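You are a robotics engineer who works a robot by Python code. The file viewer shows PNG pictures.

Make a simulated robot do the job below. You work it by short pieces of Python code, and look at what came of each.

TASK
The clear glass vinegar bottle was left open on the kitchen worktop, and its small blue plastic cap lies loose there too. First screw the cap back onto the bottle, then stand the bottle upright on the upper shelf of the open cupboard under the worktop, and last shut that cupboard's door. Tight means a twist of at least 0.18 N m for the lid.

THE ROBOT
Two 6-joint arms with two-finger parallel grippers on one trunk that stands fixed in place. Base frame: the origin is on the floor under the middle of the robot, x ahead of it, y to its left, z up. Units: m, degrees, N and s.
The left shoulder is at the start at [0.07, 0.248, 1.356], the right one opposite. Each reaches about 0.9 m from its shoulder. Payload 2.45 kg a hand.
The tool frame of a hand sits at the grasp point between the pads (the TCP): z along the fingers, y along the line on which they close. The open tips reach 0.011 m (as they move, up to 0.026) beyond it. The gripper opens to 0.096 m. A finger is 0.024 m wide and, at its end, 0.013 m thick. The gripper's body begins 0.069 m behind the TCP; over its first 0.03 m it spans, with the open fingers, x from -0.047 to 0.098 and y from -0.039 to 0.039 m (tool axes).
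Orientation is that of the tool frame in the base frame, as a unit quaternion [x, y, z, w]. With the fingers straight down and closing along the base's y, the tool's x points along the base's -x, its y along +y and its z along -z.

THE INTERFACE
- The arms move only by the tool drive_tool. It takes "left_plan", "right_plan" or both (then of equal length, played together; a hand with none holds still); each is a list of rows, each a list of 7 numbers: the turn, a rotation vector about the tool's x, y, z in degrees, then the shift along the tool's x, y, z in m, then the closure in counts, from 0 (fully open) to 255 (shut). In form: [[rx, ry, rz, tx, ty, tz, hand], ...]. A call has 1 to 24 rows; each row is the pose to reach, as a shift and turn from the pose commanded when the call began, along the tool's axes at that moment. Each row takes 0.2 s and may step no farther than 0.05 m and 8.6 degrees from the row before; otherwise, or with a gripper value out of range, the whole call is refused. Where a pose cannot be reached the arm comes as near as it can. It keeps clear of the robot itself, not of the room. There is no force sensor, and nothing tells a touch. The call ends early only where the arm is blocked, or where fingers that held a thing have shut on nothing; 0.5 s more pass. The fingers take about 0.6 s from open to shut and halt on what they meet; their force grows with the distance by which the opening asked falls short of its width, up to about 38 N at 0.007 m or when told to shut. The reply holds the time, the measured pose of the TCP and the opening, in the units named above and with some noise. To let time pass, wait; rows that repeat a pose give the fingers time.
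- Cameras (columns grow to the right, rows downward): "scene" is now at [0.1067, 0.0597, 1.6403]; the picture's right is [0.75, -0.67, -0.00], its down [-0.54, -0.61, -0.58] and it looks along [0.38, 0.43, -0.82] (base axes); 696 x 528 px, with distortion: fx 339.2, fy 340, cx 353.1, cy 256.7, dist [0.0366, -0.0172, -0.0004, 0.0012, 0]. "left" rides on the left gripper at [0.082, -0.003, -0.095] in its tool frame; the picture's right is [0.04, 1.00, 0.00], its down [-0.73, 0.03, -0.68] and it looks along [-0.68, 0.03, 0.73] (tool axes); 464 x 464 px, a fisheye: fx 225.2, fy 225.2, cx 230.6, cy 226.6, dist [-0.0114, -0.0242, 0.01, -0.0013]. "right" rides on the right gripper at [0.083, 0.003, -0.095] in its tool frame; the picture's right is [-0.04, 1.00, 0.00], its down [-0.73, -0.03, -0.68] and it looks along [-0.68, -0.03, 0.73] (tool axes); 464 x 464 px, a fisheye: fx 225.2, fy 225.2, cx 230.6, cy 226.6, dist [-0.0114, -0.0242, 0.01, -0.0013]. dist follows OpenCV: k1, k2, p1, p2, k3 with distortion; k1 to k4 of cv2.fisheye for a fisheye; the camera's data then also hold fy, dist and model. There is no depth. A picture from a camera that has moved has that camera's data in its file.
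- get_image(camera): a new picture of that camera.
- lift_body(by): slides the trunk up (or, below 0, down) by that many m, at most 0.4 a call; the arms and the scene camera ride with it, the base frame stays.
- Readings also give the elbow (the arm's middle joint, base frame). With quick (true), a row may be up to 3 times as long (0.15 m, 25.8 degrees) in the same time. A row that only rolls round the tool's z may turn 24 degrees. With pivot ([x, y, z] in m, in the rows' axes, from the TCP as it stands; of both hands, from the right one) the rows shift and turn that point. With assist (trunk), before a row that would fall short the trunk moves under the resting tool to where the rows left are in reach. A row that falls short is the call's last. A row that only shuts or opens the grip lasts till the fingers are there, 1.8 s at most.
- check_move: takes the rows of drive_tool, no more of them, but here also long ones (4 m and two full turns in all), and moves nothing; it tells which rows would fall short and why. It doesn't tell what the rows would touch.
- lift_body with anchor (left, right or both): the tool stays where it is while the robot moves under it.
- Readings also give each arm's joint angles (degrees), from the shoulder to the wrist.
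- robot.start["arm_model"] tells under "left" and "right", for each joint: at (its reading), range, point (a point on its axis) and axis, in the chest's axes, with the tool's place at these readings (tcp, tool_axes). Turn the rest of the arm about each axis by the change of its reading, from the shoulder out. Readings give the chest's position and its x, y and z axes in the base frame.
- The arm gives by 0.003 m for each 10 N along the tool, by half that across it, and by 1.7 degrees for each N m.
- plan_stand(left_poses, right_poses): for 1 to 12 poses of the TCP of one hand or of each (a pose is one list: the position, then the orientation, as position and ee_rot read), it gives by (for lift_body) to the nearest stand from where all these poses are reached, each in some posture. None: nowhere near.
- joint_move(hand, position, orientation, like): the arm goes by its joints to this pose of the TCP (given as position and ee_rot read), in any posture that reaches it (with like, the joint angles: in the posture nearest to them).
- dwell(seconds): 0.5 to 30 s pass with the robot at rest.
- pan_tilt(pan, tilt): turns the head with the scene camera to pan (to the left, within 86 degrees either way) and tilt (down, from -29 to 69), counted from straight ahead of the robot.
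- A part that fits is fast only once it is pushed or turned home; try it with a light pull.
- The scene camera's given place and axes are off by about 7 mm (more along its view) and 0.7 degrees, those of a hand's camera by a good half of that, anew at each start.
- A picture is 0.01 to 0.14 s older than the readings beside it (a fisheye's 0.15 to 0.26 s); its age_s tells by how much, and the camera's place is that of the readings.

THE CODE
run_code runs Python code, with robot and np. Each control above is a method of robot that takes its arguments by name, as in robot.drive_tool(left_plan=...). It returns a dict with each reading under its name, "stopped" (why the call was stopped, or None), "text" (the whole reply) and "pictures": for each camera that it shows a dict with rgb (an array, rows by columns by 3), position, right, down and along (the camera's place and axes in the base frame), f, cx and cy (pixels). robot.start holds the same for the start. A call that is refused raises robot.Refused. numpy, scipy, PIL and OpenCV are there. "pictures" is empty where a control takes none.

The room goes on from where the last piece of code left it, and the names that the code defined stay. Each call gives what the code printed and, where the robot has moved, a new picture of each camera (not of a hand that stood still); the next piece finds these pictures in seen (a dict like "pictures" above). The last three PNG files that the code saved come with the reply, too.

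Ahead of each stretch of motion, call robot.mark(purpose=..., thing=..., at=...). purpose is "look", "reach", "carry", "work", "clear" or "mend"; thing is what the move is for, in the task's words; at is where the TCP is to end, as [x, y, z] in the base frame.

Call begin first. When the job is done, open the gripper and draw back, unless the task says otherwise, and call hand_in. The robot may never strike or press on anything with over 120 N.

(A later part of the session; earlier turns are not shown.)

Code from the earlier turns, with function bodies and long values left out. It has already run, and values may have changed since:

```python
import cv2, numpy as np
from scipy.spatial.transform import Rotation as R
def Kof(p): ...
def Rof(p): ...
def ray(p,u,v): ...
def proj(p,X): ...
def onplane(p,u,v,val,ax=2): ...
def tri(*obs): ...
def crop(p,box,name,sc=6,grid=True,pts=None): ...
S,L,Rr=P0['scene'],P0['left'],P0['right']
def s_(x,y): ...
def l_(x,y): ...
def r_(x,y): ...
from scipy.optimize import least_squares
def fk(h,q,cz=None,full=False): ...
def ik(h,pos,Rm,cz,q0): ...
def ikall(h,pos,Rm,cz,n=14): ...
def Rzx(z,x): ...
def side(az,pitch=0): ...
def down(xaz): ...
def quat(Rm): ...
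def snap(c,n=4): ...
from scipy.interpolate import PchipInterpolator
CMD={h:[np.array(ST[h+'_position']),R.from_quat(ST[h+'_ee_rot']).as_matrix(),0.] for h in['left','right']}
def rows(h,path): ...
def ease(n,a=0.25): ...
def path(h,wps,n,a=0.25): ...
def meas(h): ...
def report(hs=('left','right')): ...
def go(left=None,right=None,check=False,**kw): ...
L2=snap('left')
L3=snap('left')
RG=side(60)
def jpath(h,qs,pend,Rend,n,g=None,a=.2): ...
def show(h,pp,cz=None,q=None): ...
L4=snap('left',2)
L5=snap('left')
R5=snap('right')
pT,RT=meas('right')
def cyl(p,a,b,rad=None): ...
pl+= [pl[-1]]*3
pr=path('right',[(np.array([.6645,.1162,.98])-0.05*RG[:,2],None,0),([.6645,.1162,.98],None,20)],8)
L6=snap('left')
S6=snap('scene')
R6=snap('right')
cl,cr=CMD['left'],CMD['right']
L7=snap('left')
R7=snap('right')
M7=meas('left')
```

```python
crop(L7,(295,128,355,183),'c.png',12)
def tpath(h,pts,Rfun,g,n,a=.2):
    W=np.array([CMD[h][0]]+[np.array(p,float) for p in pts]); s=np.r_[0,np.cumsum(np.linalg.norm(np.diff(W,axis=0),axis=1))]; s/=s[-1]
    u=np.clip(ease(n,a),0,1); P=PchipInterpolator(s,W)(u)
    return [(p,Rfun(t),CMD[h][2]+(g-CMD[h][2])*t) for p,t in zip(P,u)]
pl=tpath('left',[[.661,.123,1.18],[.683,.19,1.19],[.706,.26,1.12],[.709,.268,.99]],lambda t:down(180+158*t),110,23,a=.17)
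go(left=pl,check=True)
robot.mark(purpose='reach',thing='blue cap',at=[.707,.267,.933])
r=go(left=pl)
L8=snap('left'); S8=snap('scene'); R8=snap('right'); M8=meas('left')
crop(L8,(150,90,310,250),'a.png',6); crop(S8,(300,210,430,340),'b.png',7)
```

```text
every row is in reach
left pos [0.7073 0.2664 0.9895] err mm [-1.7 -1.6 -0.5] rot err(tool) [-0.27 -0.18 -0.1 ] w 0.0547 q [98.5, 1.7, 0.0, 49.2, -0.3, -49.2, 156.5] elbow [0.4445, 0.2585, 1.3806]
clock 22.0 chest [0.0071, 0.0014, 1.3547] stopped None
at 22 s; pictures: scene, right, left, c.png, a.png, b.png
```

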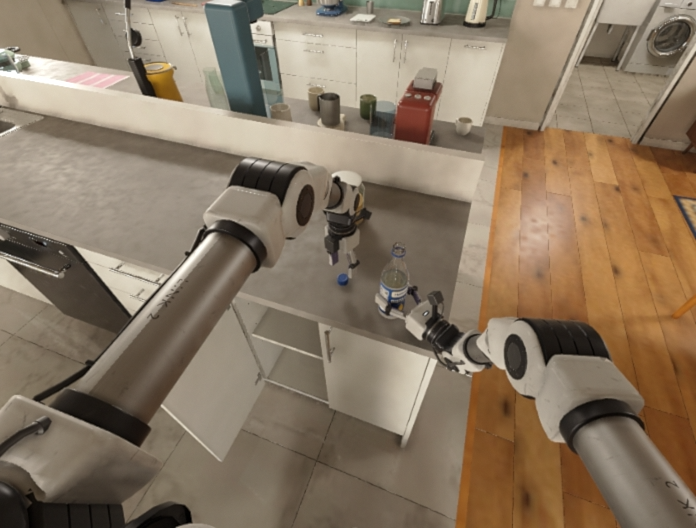

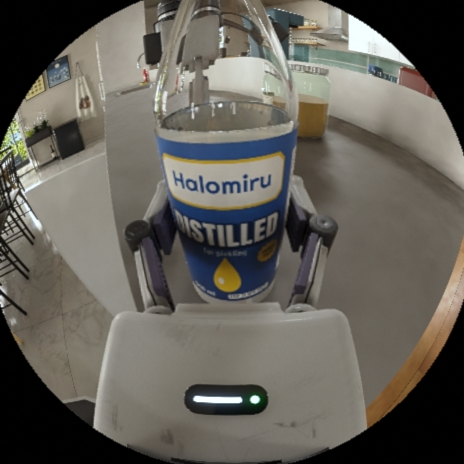

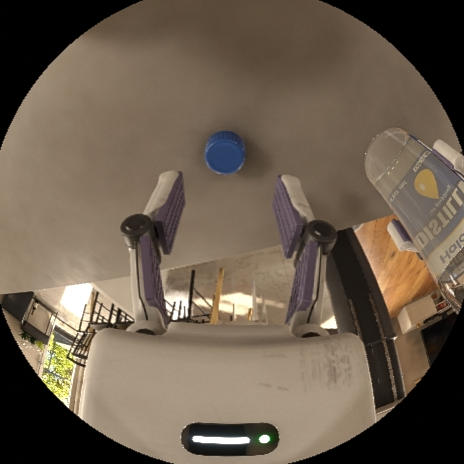

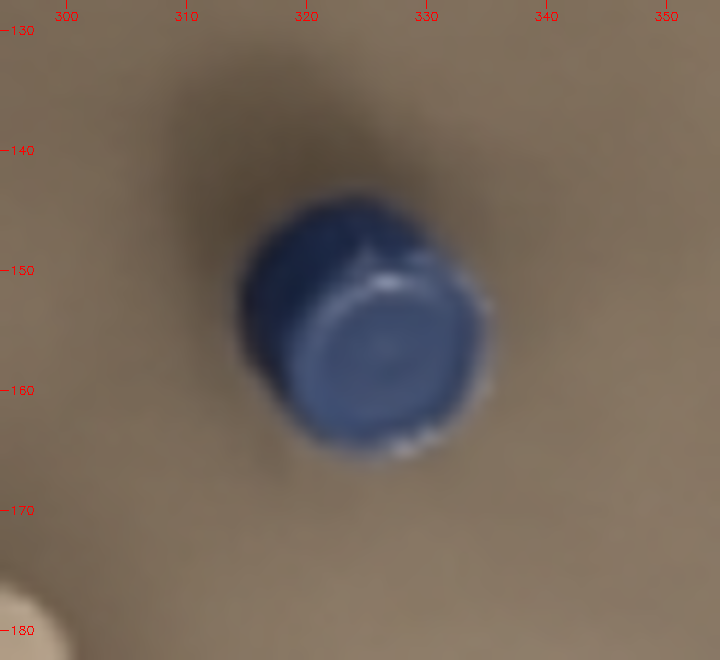

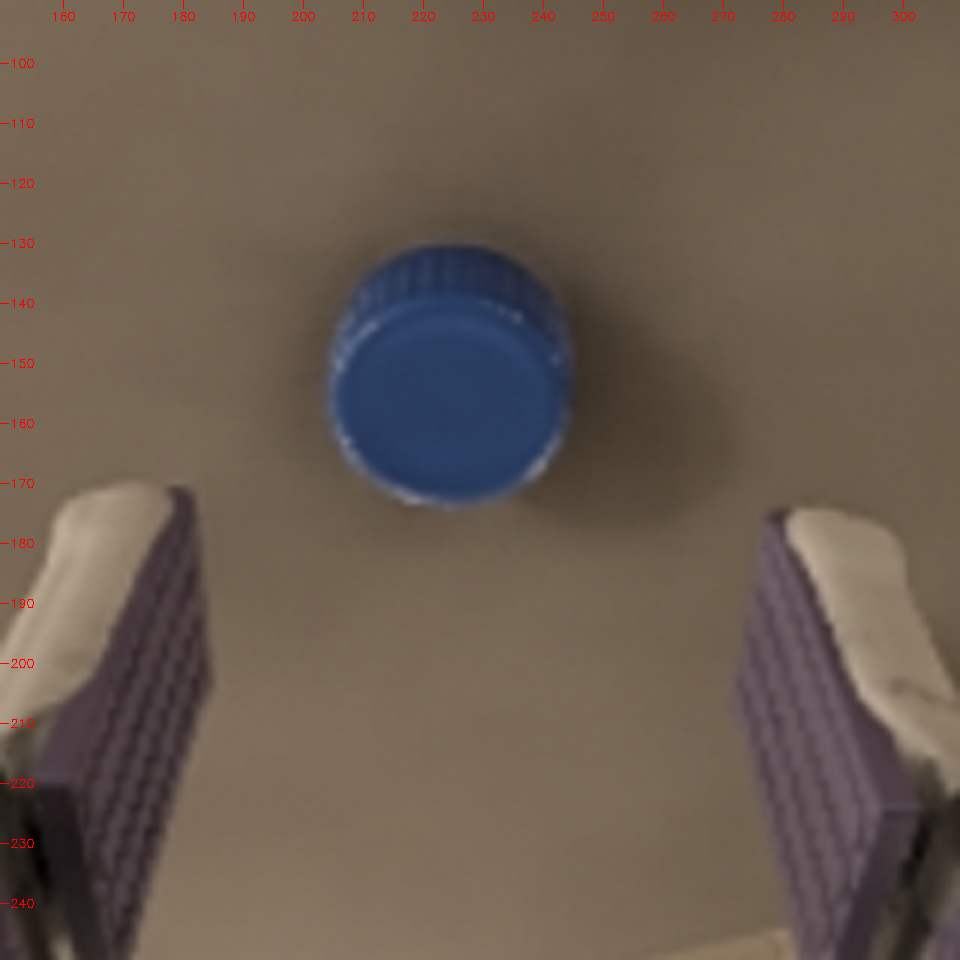

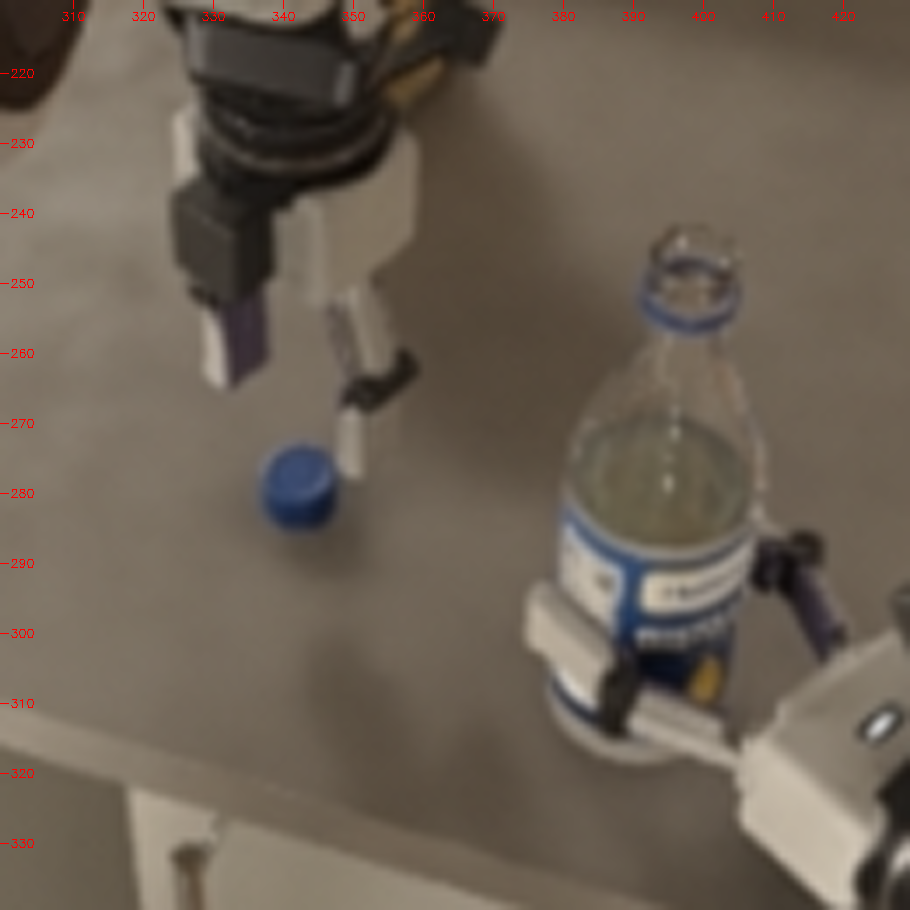

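```python
def cal(p,x):
    q=dict(p); Rm=Rof(p); q['position']=p['position']+Rm@x[:3]; Rn=Rm@R.from_rotvec(x[3:6]).as_matrix()
    q['right'],q['down'],q['along']=Rn.T; return q
pT,RT=M8; print(RT.T@(L8['position']-pT)); pT,RT=M7; print(RT.T@(L7['position']-pT),RT.T@Rof(L7))
Rc=np.array([[0.039,-0.7325,-0.6796],[0.9992,0.029,0.0261],[0.0006,-0.6801,0.7331]])
LT=dict(L8); LT['position']=np.array([.082,-.0034,-.0953]); LT['right'],LT['down'],LT['along']=R.from_matrix(Rc).as_matrix().T
obs={'cap':[(L,151.5,197.3),(L2,144.4,132.3),(L7,326.7,157.3),(L8,224.5,156.3)],'ring':[(L,199.3,245.8),(L2,233.5,163.3),(L3,227.5,204.5)]}
def ba(obs):
    ks=list(obs); X0=np.concatenate([tri(*obs[k])[0] for k in ks])
    def f(x):
        r=[x[:3]/.0025,x[3:6]/.005]
        for i,k in enumerate(ks):
            X=x[6+3*i:9+3*i]
            for p,u,v in obs[k]:
                sg=np.hypot(.5,225*.001/np.linalg.norm(X-p['position'])); r.append((proj(cal(p,x),X)[0]-[u,v])/sg)
        r.append([(proj(cal(LT,x),[.012,0,.023])[0,0]-229.2)/.4,(proj(cal(LT,x),[-.012,0,.023])[0,0]-228)/.4])
        return np.concatenate(r)
    s=least_squares(f,np.r_[np.zeros(6),X0],x_scale=.001); C=np.sqrt(np.diag(np.linalg.inv(s.jac.T@s.jac)))
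    print(s.x[:6],s.fun.round(1))
    for i,k in enumerate(ks): print(k,s.x[6+3*i:9+3*i],C[6+3*i:9+3*i])
    return s.x
xc=ba(obs); print(tri(*obs['cap']))
c8=cal(L8,xc); X=xc[6:9]
print('dia',np.linalg.norm(onplane(c8,204,155.5,X[2])-onplane(c8,245,157,X[2])))
print(proj(c8,[X+M8[1][:,0]*.016-[0,0,h] for h in (0,.014,.016,.018,.02)]))
for uv,y in [((181.3,171),-.0274),((184.7,204),-.0274),((277,175),.0274),((271.5,207),.0274),((161.5,220),-.0274),((296,224),.0274)]: print(onplane(cal(LT,xc),*uv,y,1),onplane(cal(LT,xc),*uv,y*1.05,1))
```

```text
[ 0.0846 -0.0019 -0.0959]
[ 0.0817 -0.0058 -0.0968] [[ 0.0392 -0.7335 -0.6785]
 [ 0.9992  0.03    0.0253]
 [ 0.0017 -0.6789  0.7341]]
[ 0.0019  0.0049  0.0046 -0.0042 -0.0018 -0.005 ] [ 0.7  2.   1.8 -0.8 -0.4 -1.   0.1  0.   0.2  0.9 -1.1 -0.5 -0.5  0.8
  0.  -0.3  0.  -0.3 -0.1  0.5  0.4 -0.1]
cap [0.7116 0.2675 0.9288] [0.0009 0.0009 0.0033]
ring [0.6721 0.4227 1.1297] [0.003  0.0007 0.0047]
(array([0.7085, 0.2666, 0.9194]), [0.0032, 0.0052, 0.0058, 0.0068])
dia 0.031083894238511944
[[224.377  137.9672]
 [224.847  131.8765]
 [224.909  131.0792]
 [224.9699 130.2985]
 [225.0296 129.534 ]]
[ 0.013  -0.0274  0.0164] [ 0.0097 -0.0288  0.0222]
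[-0.0111 -0.0274  0.0167] [-0.0157 -0.0288  0.0226]
[0.0127 0.0274 0.0164] [0.0097 0.0288 0.0218]
[-0.0099  0.0274  0.0152] [-0.014   0.0288  0.0205]
[ 0.0154 -0.0274 -0.0286] [ 0.0122 -0.0288 -0.0251]
[ 0.0166  0.0274 -0.0296] [ 0.0138  0.0288 -0.0264]
at 22 s; pictures: none, as the robot has not moved
```

```python
ps=np.array([robot.get_image(camera='left')['pictures']['left']['position'] for i in range(8)]); print(ps, L8['position'])
CAMT=np.array([.082,-.0032,-.095])
def tcp_from(p):
    Rm=Rof(p)@Rof(LT).T; Rm=R.from_matrix(Rm).as_matrix(); return p['position']-Rm@CAMT,Rm
LT['position']=CAMT
for p in (L,L2,L3,L4,L5,L6,L7,L8): print(tcp_from(p)[0],tcp_from(p)[1][:,2])
def ba(obs):
    ks=list(obs); X0=np.concatenate([tri(*obs[k])[0] for k in ks])
    def f(x):
        r=[x[:3]/[.0025,.0025,.004],x[3:6]/.005]
        for i,k in enumerate(ks):
            X=x[9+3*i:12+3*i]
            for p,u,v in obs[k]:
                sg=np.hypot(.8,225*.001/np.linalg.norm(X-p['position'])); r.append((proj(cal(p,x),X)[0]-[u,v])/sg)
        w,y,z=x[6:9]; r.append([(w-.0118)/.0005,(y-.0282)/.001,(z-.0225)/.001])
        r.append(((proj(cal(LT,x),[[w,-y,z],[-w,-y,z],[w,y,z],[-w,y,z]])-[[181.3,171],[184.7,204],[277,175],[271.5,207.3]])/.7).ravel())
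        return np.concatenate(r)
    s=least_squares(f,np.r_[np.zeros(6),.012,.028,.022,X0],x_scale=.001); C=np.sqrt(np.diag(np.linalg.inv(s.jac.T@s.jac)))
    print(s.x[:9],cal(LT,s.x)['position'],s.fun.round(1))
    for i,k in enumerate(ks): print(k,s.x[9+3*i:12+3*i],C[9+3*i:12+3*i])
    return s.x
xc=ba(obs)
```

```text
[[0.787  0.2369 1.0851]
 [0.787  0.2369 1.0851]
 [0.787  0.2369 1.0851]
 [0.787  0.2369 1.0851]
 [0.787  0.2369 1.0851]
 [0.787  0.2369 1.0851]
 [0.787  0.2369 1.0851]
 [0.787  0.2369 1.0851]] [0.787  0.2369 1.0851]
[0.4438 0.4693 1.3076] [-0.0033 -0.     -1.    ]
[0.6603 0.4184 1.2072] [-0.002  0.002 -1.   ]
[0.6652 0.4228 1.1411] [-0.0032  0.0009 -1.    ]
[0.6671 0.4219 1.1415] [-0.0054  0.0026 -1.    ]
[0.6568 0.1186 1.1551] [-0.0057  0.0004 -1.    ]
[0.6576 0.117  1.1413] [-0.0057  0.0014 -1.    ]
[0.658  0.1165 1.1405] [-0.0075 -0.0012 -1.    ]
[0.7095 0.2643 0.9902] [-0.002  -0.0029 -1.    ]
[ 0.0014  0.0022  0.0078 -0.0027 -0.0007 -0.0045  0.012   0.0278  0.0224] [ 0.0751 -0.0016 -0.0908] [ 0.5  0.9  2.  -0.5 -0.1 -0.9  0.1  0.1  0.3  0.7 -0.9 -0.4 -0.3  0.6
 -0.  -0.3  0.  -0.2  0.   0.3  0.4 -0.4 -0.1  0.2  0.4 -0.1  0.   0.5
 -0.2 -0.3 -0.4]
cap [0.7115 0.2676 0.9239] [0.001  0.001  0.0022]
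ring [0.6727 0.4224 1.1242] [0.0034 0.0008 0.005 ]
at 22 s; pictures: none, as the robot has not moved
```

```python
r=go(left=path('left',[([.7108,.2708,.965],None,115),([.711,.271,.936],None,125)],5))
L9=snap('left'); S9=snap('scene'); print(tcp_from(L9))
c9=cal(L9,xc); pT,RT=tcp_from(L9)
def circ(c,r,Rm=np.eye(3),n=48): return np.array([c+Rm@np.array([r*np.cos(a),r*np.sin(a),0]) for a in np.linspace(0,2*np.pi,n,endpoint=False)])
crop(L9,(165,140,295,260),'a.png',8,pts=proj(c9,circ(xc[9:12],.0155))); crop(S9,(310,240,380,300),'b.png',12)
```

```text
left pos [0.7078 0.2696 0.9354] err mm [-3.2 -1.4 -0.6] rot err(tool) [-0.29 -0.29  0.01] w 0.0487 q [90.0, 1.9, 0.0, 40.2, 0.1, -49.8, 156.0] elbow [0.4458, 0.2592, 1.3213]
clock 24.0 chest [0.0071, 0.0015, 1.3547] stopped None
(array([0.7095, 0.2678, 0.9367]), array([[ 0.9266, -0.3761, -0.0045],
       [-0.3761, -0.9266, -0.0038],
       [-0.0027,  0.0052, -1.    ]]))
at 24 s; pictures: scene, left, a.png, b.png
```

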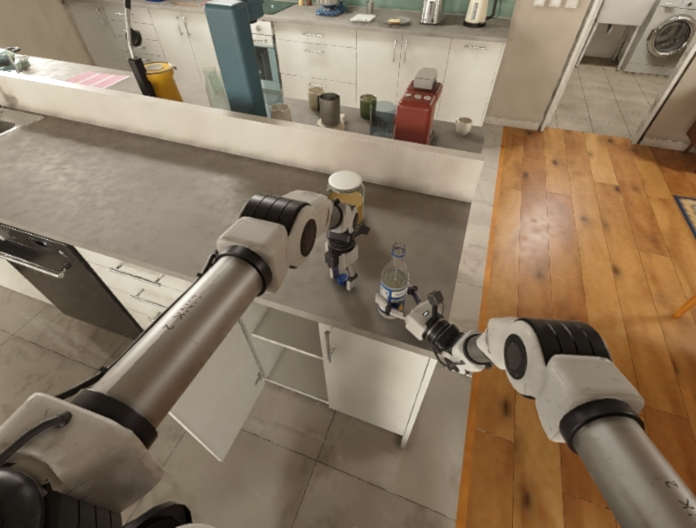

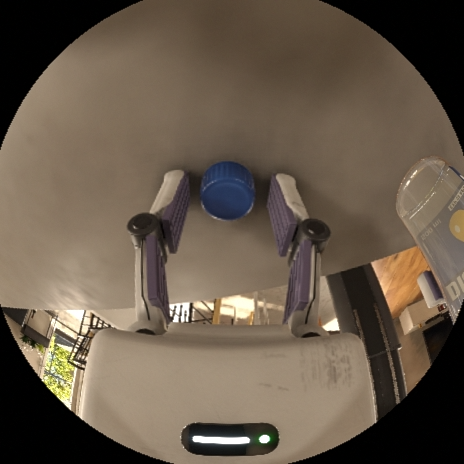

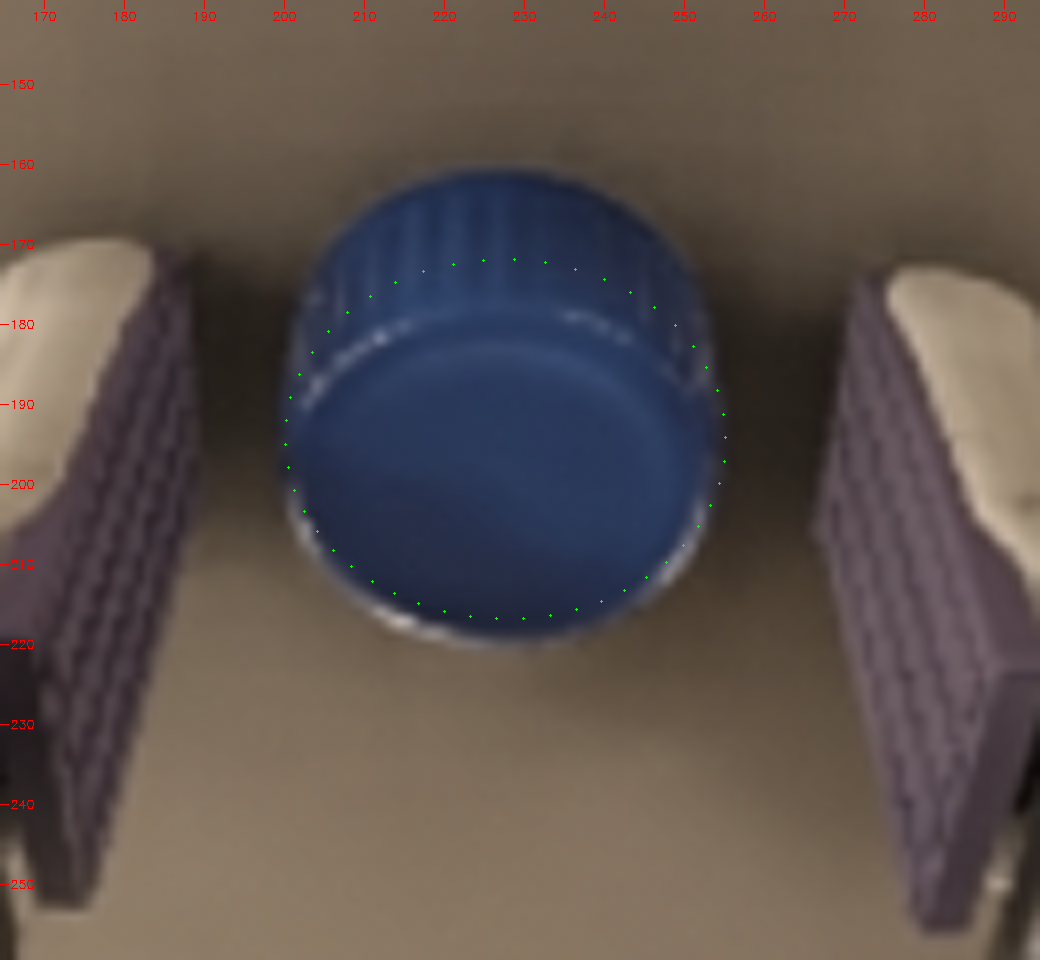

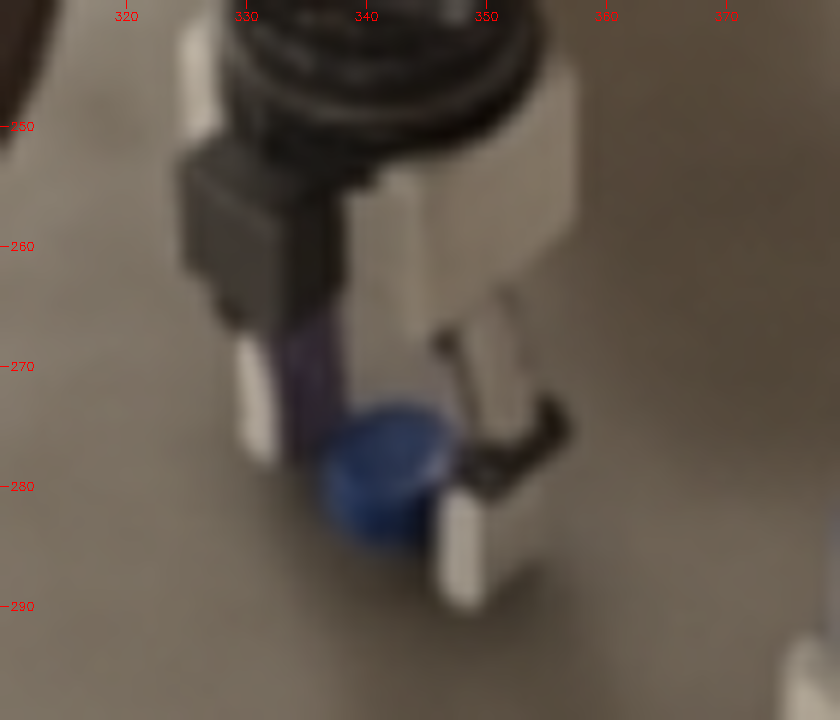

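```python
from scipy.ndimage import map_coordinates
def blue_edges(p,c,rmax,n=48):
    im=p['rgb'].astype(float); b=(im[...,2]-im[...,0])/(im.sum(2)+30); out=[]
    for a in np.linspace(0,2*np.pi,n,endpoint=False):
        t=np.arange(0,rmax,.1); xs=c[0]+t*np.cos(a); ys=c[1]+t*np.sin(a); v=map_coordinates(b,[ys,xs],order=1)
        th=0.4*np.median(v[:len(v)//2])+0.6*v[-5:].mean(); i=np.where(v>th)[0].max(); out.append((xs[i],ys[i]))
    return np.array(out)
AN=np.linspace(0,2*np.pi,24,endpoint=False); DN=np.stack([np.cos(AN),np.sin(AN)],1)
def capmodel(X,r,h,ch,Rm=np.eye(3)):
    return np.vstack([circ(X,r-ch,Rm,96),circ(X-Rm[:,2]*ch,r,Rm,96),circ(X-Rm[:,2]*h,r,Rm,96)])
views=[]
for p in (L2,L3,L5,L7,L8,L9):
    q=cal(p,xc); pp=proj(q,capmodel(xc[9:12]+[0,0,.001],.0155,.018,.002)); c=(pp.max(0)+pp.min(0))/2; e=blue_edges(p,c,np.ptp(pp,axis=0).max()/2+5)
    views.append((p,(e@DN.T).max(0),e))
def f(x):
    r=[x[:3]/[.0025,.0025,.004],x[3:6]/.005]
    w,y,z=x[6:9]; r.append([(w-.0118)/.0005,(y-.0282)/.001,(z-.0225)/.001,(x[14]-.0015)/.001,x[15]/.3])
    r.append(((proj(cal(LT,x),[[w,-y,z],[-w,-y,z],[w,y,z],[-w,y,z]])-[[181.3,171],[184.7,204],[277,175],[271.5,207.3]])/.7).ravel())
    for i,(p,sup,e) in enumerate(views):
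        d=x[16+3*i:19+3*i]; r.append(d/(.0003 if i>=4 else .001))
        r.append(((proj(cal(p,x),capmodel(x[9:12]+d,*x[12:15]))@DN.T).max(0)+x[15]-sup)/.5)
    return np.concatenate(r)
s=least_squares(f,np.r_[xc[:12],.0155,.018,.0015,0,np.zeros(18)],x_scale=.001); x2=s.x; C=np.sqrt(np.diag(np.linalg.inv(s.jac.T@s.jac)))
print(x2[:16],C[:16],cal(LT,x2)['position'],np.std(s.fun),x2[16:])
print('cap in tool',RT.T@(x2[9:12]-pT))
crop(L9,(165,140,295,260),'a.png',8,pts=np.vstack([proj(cal(L9,x2),capmodel(x2[9:12],*x2[12:15]))[::2],views[-1][2]]))
```

```text
[ 0.0017  0.0012  0.0091 -0.0097 -0.0033 -0.0062  0.0119  0.0275  0.0222
  0.7119  0.2676  0.9267  0.0151  0.0163  0.0015  0.2986] [0.0004 0.0008 0.0014 0.0038 0.0024 0.0024 0.0002 0.0003 0.001  0.0005
 0.0003 0.0017 0.0002 0.0011 0.001  0.1227] [ 0.075  -0.0012 -0.0891] 0.5237763556224664 [ 0.0002 -0.      0.0001 -0.0007  0.0006 -0.0002 -0.0004  0.001  -0.
  0.0005 -0.0006 -0.0002  0.0004 -0.0004 -0.0002 -0.0003  0.0003  0.0002]
cap in tool [ 0.0024 -0.0008  0.0101]
at 24 s; pictures: a.png
```

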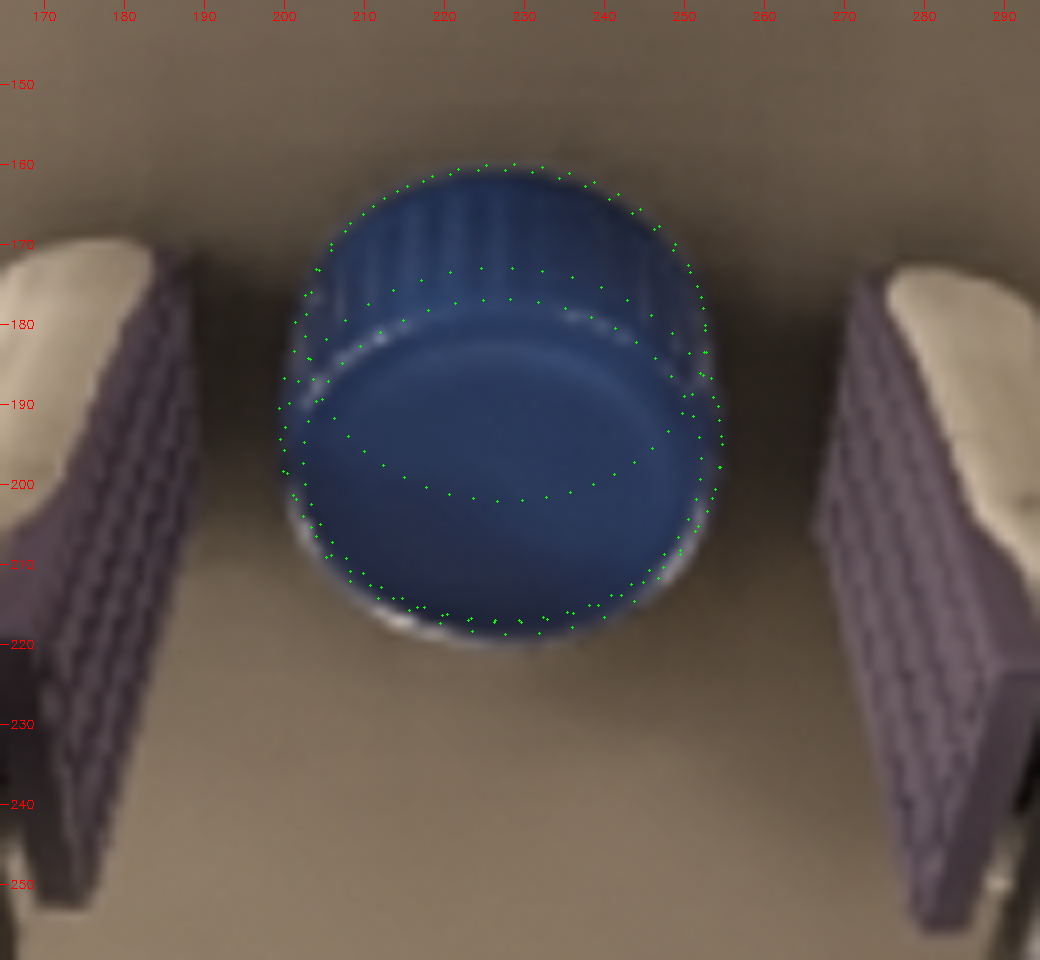

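```python
xc=x2
cl=CMD['left']; pn=cl[0]+cl[1]@np.array([.0018,-.0006,.0003])
r=go(left=[(pn,cl[1],150),(pn,cl[1],255)])
L10=snap('left'); S10=snap('scene'); print(tcp_from(L10))
crop(L10,(165,140,295,260),'a.png',8,pts=proj(cal(LT,xc),capmodel(np.array([0,0,.010]),.0153,.017,.0015,np.diag([1,-1,-1.])))[::2]); crop(S10,(310,240,380,300),'b.png',12)
```

```text
left pos [0.71   0.268  0.9375] err mm [-2.9 -2.9  1.8] rot err(tool) [-0.27 -0.18  0.01] w 0.0317 q [89.6, 1.8, 0.0, 39.3, 0.1, -50.3, 156.1] elbow [0.446, 0.2595, 1.3213]
clock 25.0 chest [0.007, 0.0015, 1.3548] stopped None
(array([0.7122, 0.2667, 0.9374]), array([[ 0.9269, -0.3752, -0.0027],
       [-0.3752, -0.9269, -0.0012],
       [-0.002 ,  0.0022, -1.    ]]))
at 25 s; pictures: scene, left, a.png, b.png
```

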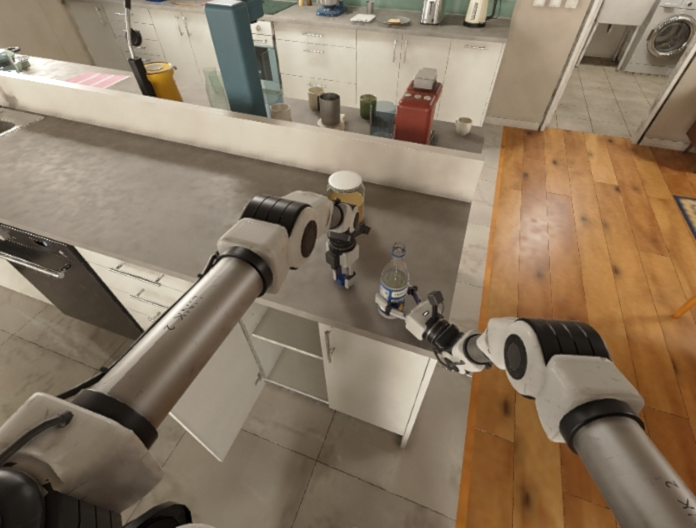

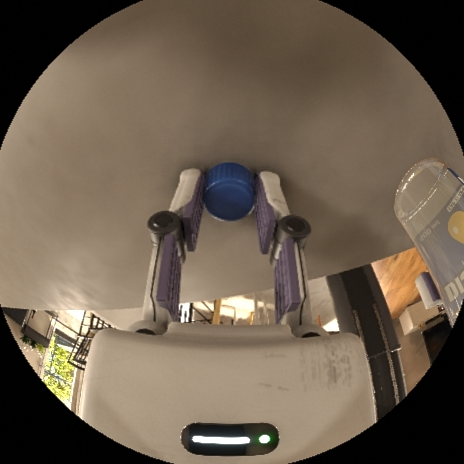

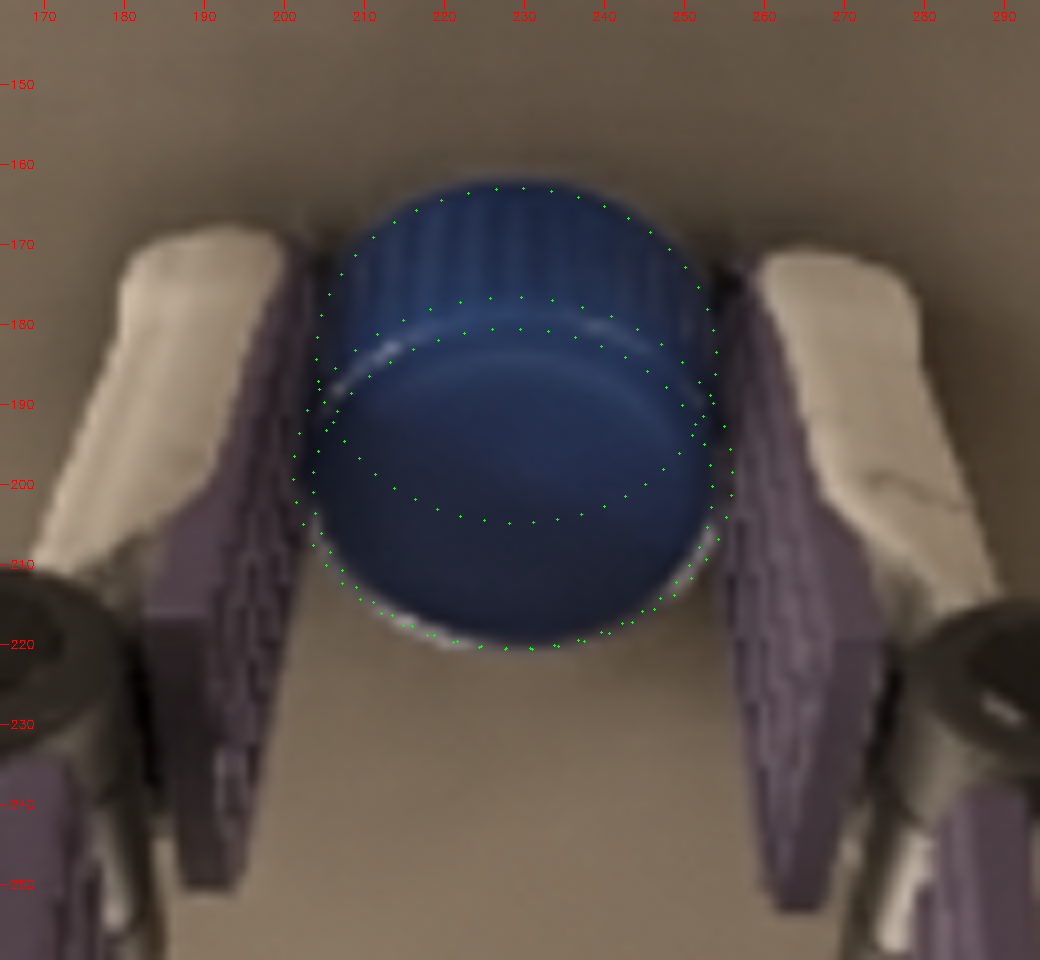

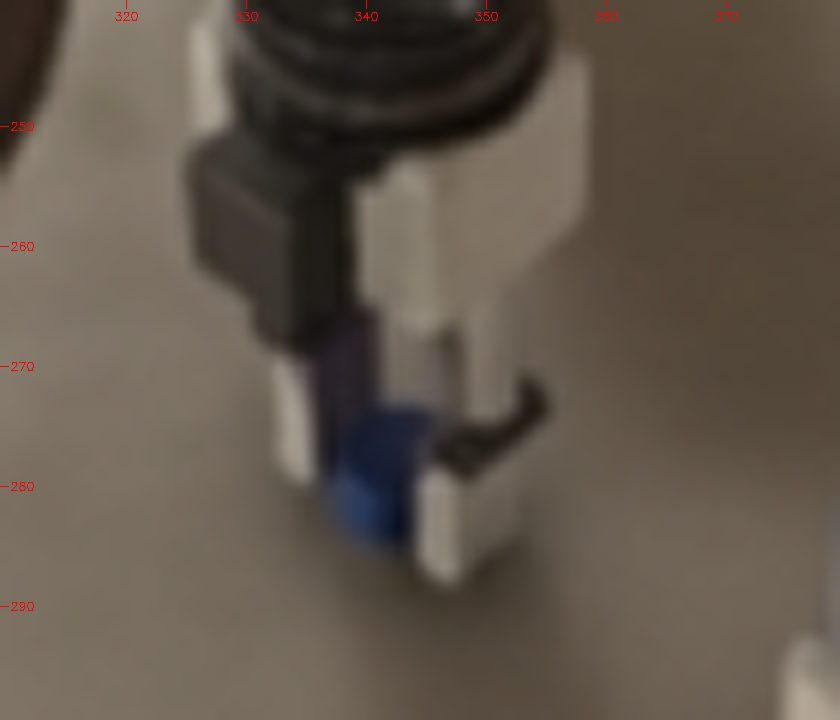

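```python
c=lambda p:cal(p,xc)
ro=tri((c(L),199.3,245.8),(c(L2),233.5,163.3),(c(L3),227.5,204.5)); mo=tri((c(L2),233.2,173.3),(c(L3),226.8,223.5)); print(ro,mo)
print(onplane(c(L7),229,205.5,ro[0][2]),onplane(c(L7),228.5,225.5,ro[0][2]+.017))
pl=tpath('left',[[.712,.269,.99],[.703,.245,1.14],[.68,.175,1.205],[.663,.121,1.192]],lambda t:down(338),255,14)
go(left=pl,check=True)
robot.mark(purpose='carry',thing='blue cap',at=[.661,.119,1.165])
r=go(left=pl)
L11=snap('left'); S11=snap('scene'); R11=snap('right'); print(tcp_from(L11))
crop(L11,(165,100,295,230),'a.png',8); crop(S11,(365,210,435,280),'b.png',12)
```

```text
(array([0.6713, 0.4223, 1.1276]), [0.0007, 0.0006, 0.0013]) (array([0.6771, 0.4222, 1.1358]), [0.0001, 0.0001])
[0.6626 0.1169 1.1276] [0.6626 0.1168 1.1446]
every row is in reach
left pos [0.6604 0.1184 1.1933] err mm [-2.6 -2.6  1.3] rot err(tool) [-0.27 -0.18  0.01] w 0.0317 q [126.9, -14.7, 0.0, 69.7, 10.6, -56.8, 163.9] elbow [0.3793, 0.1535, 1.5514]
clock 28.8 chest [0.0066, 0.0009, 1.3547] stopped None
(array([0.6607, 0.1173, 1.1947]), array([[ 0.9268, -0.3756, -0.0036],
       [-0.3757, -0.9268, -0.0026],
       [-0.0023,  0.0038, -1.    ]]))
at 29 s; pictures: scene, right, left, a.png, b.png
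```

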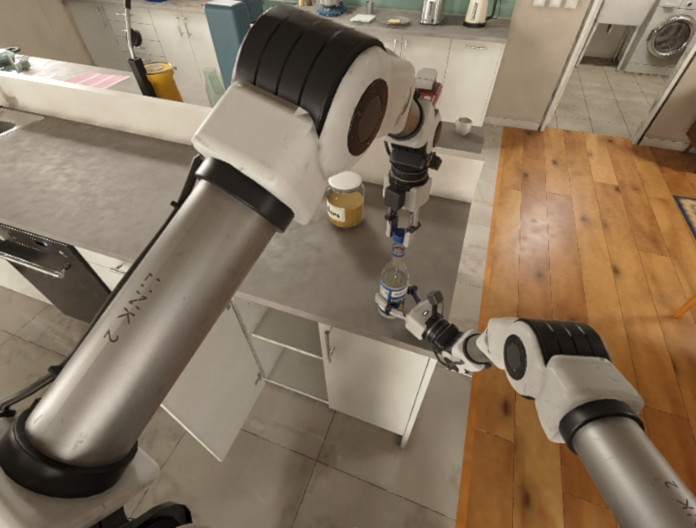

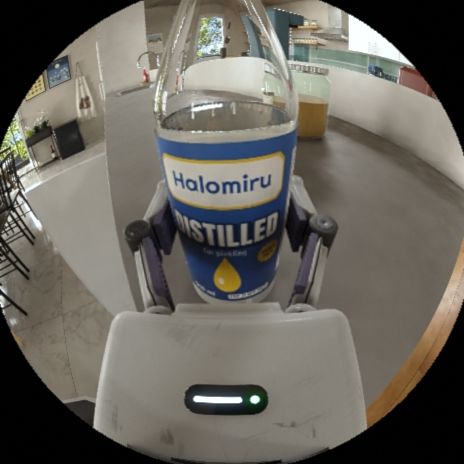

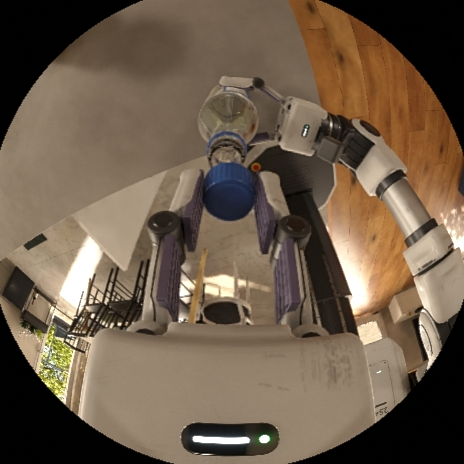

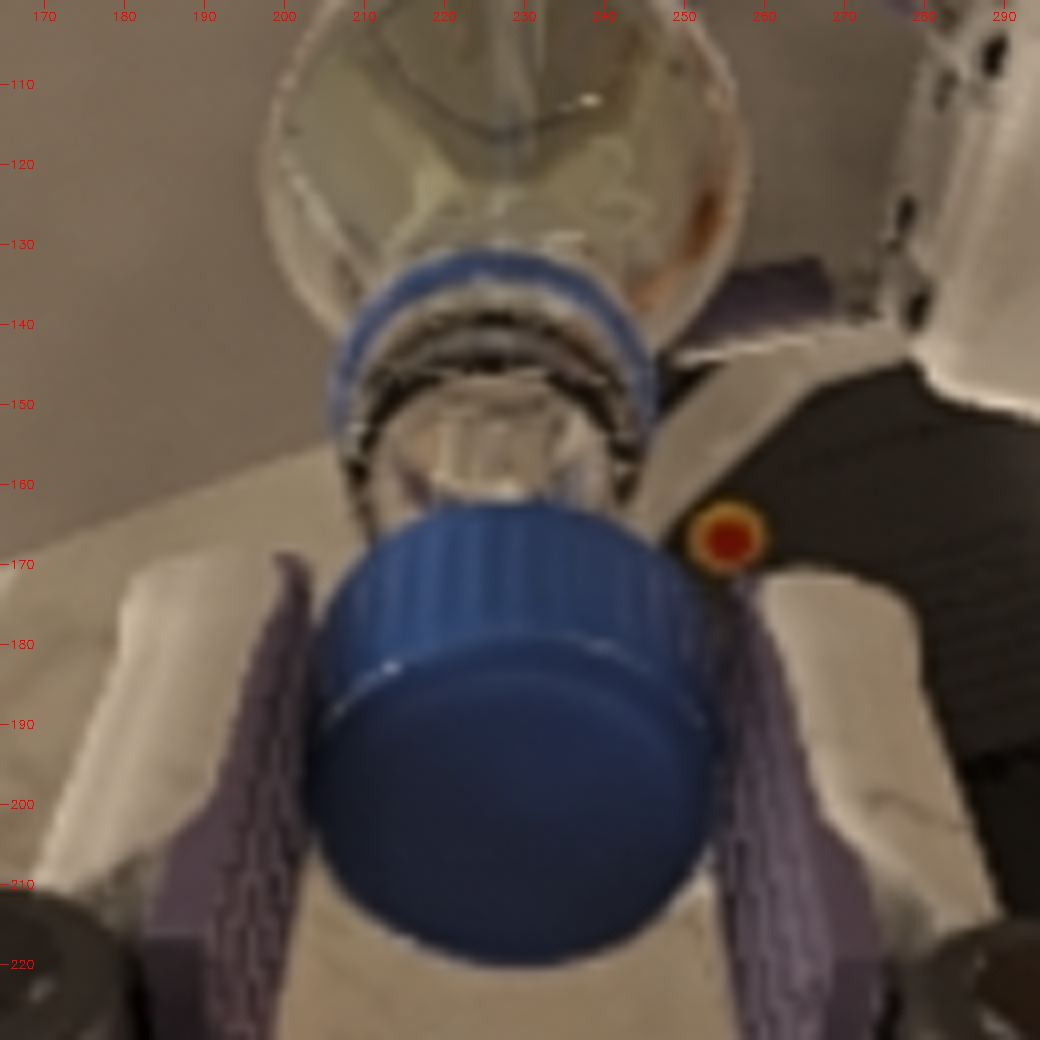

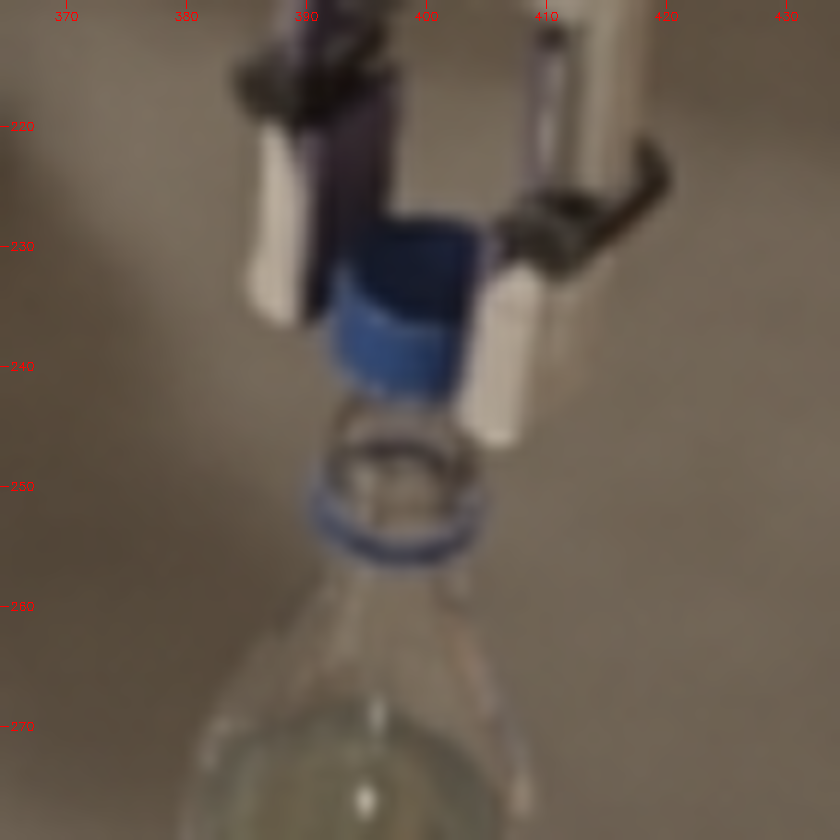

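```python
def ringm(X,r): return np.vstack([circ(X,r,n=120),circ(X+[0,0,.0025],r,n=120)])
def fr(x):
    o=[]
    for p,m in((L7,(183.3,202.8,255.0)),(L11,(130.6,205.4,247.0))):
        pp=proj(cal(p,xc),ringm(x[:3],x[3])); o+=[pp[:,1].min()-m[0],pp[:,0].min()-m[1],pp[:,0].max()-m[2]]
    return o
s=least_squares(fr,[.66,.117,1.126,.016],x_scale=.001); RX=s.x; print(RX,s.fun)
pT,RT=tcp_from(L11); capb=pT+RT@np.array([.0002,0,.0275]); print('cap bottom centre',capb,'offset',RX[:3]-capb)
m=np.vstack([ringm(RX[:3],RX[3])[::4],circ(RX[:3]+[0,0,.019],.013)])
crop(L11,(185,115,275,185),'a.png',10,pts=proj(cal(L11,xc),m)); crop(L7,(185,170,275,255),'b.png',10,pts=proj(cal(L7,xc),m))
pp=proj(S11,np.vstack([ringm(RX[:3],RX[3])[::4],capmodel(capb+[0,0,.0175],.0155,.0175,.0015)[::4]])); d=np.array([397.7,252.0])-(pp[:60].max(0)+pp[:60].min(0))/2; d[1]=256.8-pp[:60,1].max(); print(d)
crop(S11,(375,220,420,265),'c.png',20,pts=pp+d)
```

```text
[0.6658 0.1173 1.1236 0.0155] [ 0.2727  0.4967  0.8437 -0.4427  1.1253  0.5707]
cap bottom centre [0.6607 0.1171 1.1672] offset [ 0.005   0.0002 -0.0436]
[-1.2387  1.9097]
at 29 s; pictures: a.png, b.png, c.png
```

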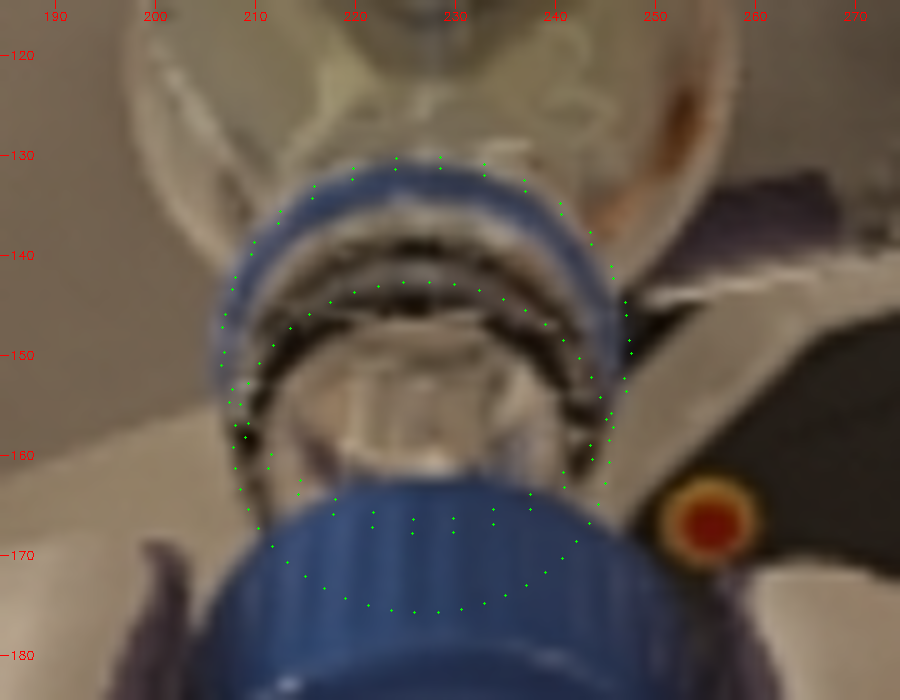

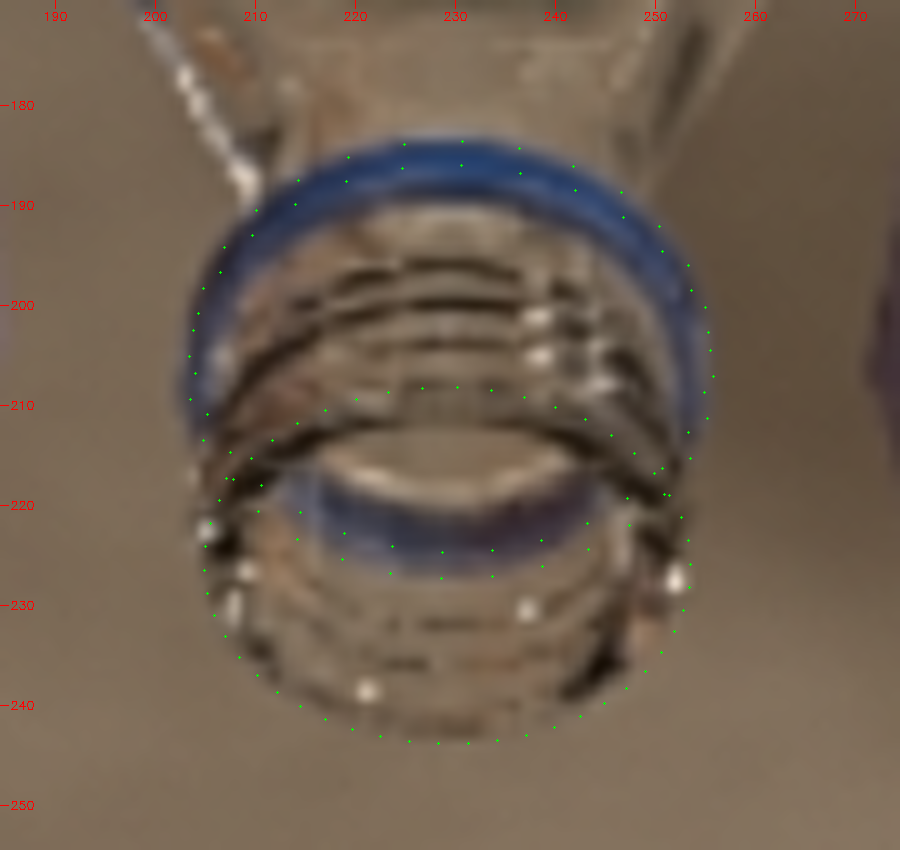

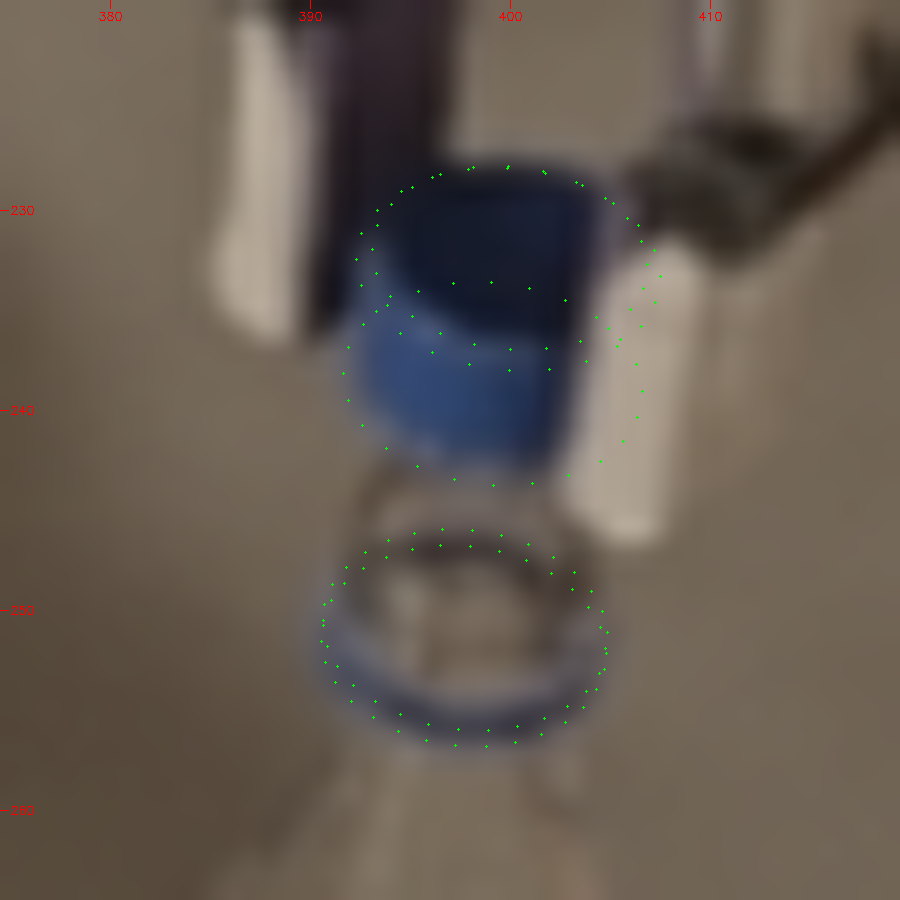

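```python
cl=CMD['left']
r=go(left=path('left',[(cl[0]+[.0046,.0003,-.0205],None,255)],3))
L12=snap('left'); S12=snap('scene'); pT,RT=tcp_from(L12); capb=pT+RT@np.array([.0002,0,.0275]); print('cap bottom centre',capb,'offset',RX[:3]-capb)
def overl(Lx,Sx):
    pT,RT=tcp_from(Lx); capb=pT+RT@np.array([.0002,0,.0275]); print('cap bottom centre',capb,'offset',RX[:3]-capb)
    crop(Lx,(180,130,280,230),'a.png',10,pts=proj(cal(Lx,xc),ringm(RX[:3],RX[3])[:120:3]))
    pp=proj(Sx,np.vstack([ringm(RX[:3],RX[3])[::4],capmodel(capb+[0,0,.0175],.0155,.0175,.0015)[::4]]))
    crop(Sx,(375,220,420,265),'c.png',20,pts=pp+d)
overl(L12,S12)
```

```text
left pos [0.6653 0.1198 1.1726] err mm [-2.3 -1.5  1.1] rot err(tool) [ 0.11 -0.02  0.04] w 0.0317 q [124.4, -14.5, 0.0, 68.8, 9.8, -54.9, 164.4] elbow [0.3868, 0.1536, 1.5355]
clock 29.9 chest [0.0076, 0.0007, 1.354] stopped None
cap bottom centre [0.6669 0.1174 1.1451] offset [-0.0012 -0.0001 -0.0215]
cap bottom centre [0.6669 0.1174 1.1451] offset [-0.0012 -0.0001 -0.0215]
at 30 s; pictures: scene, left, a.png, c.png
```

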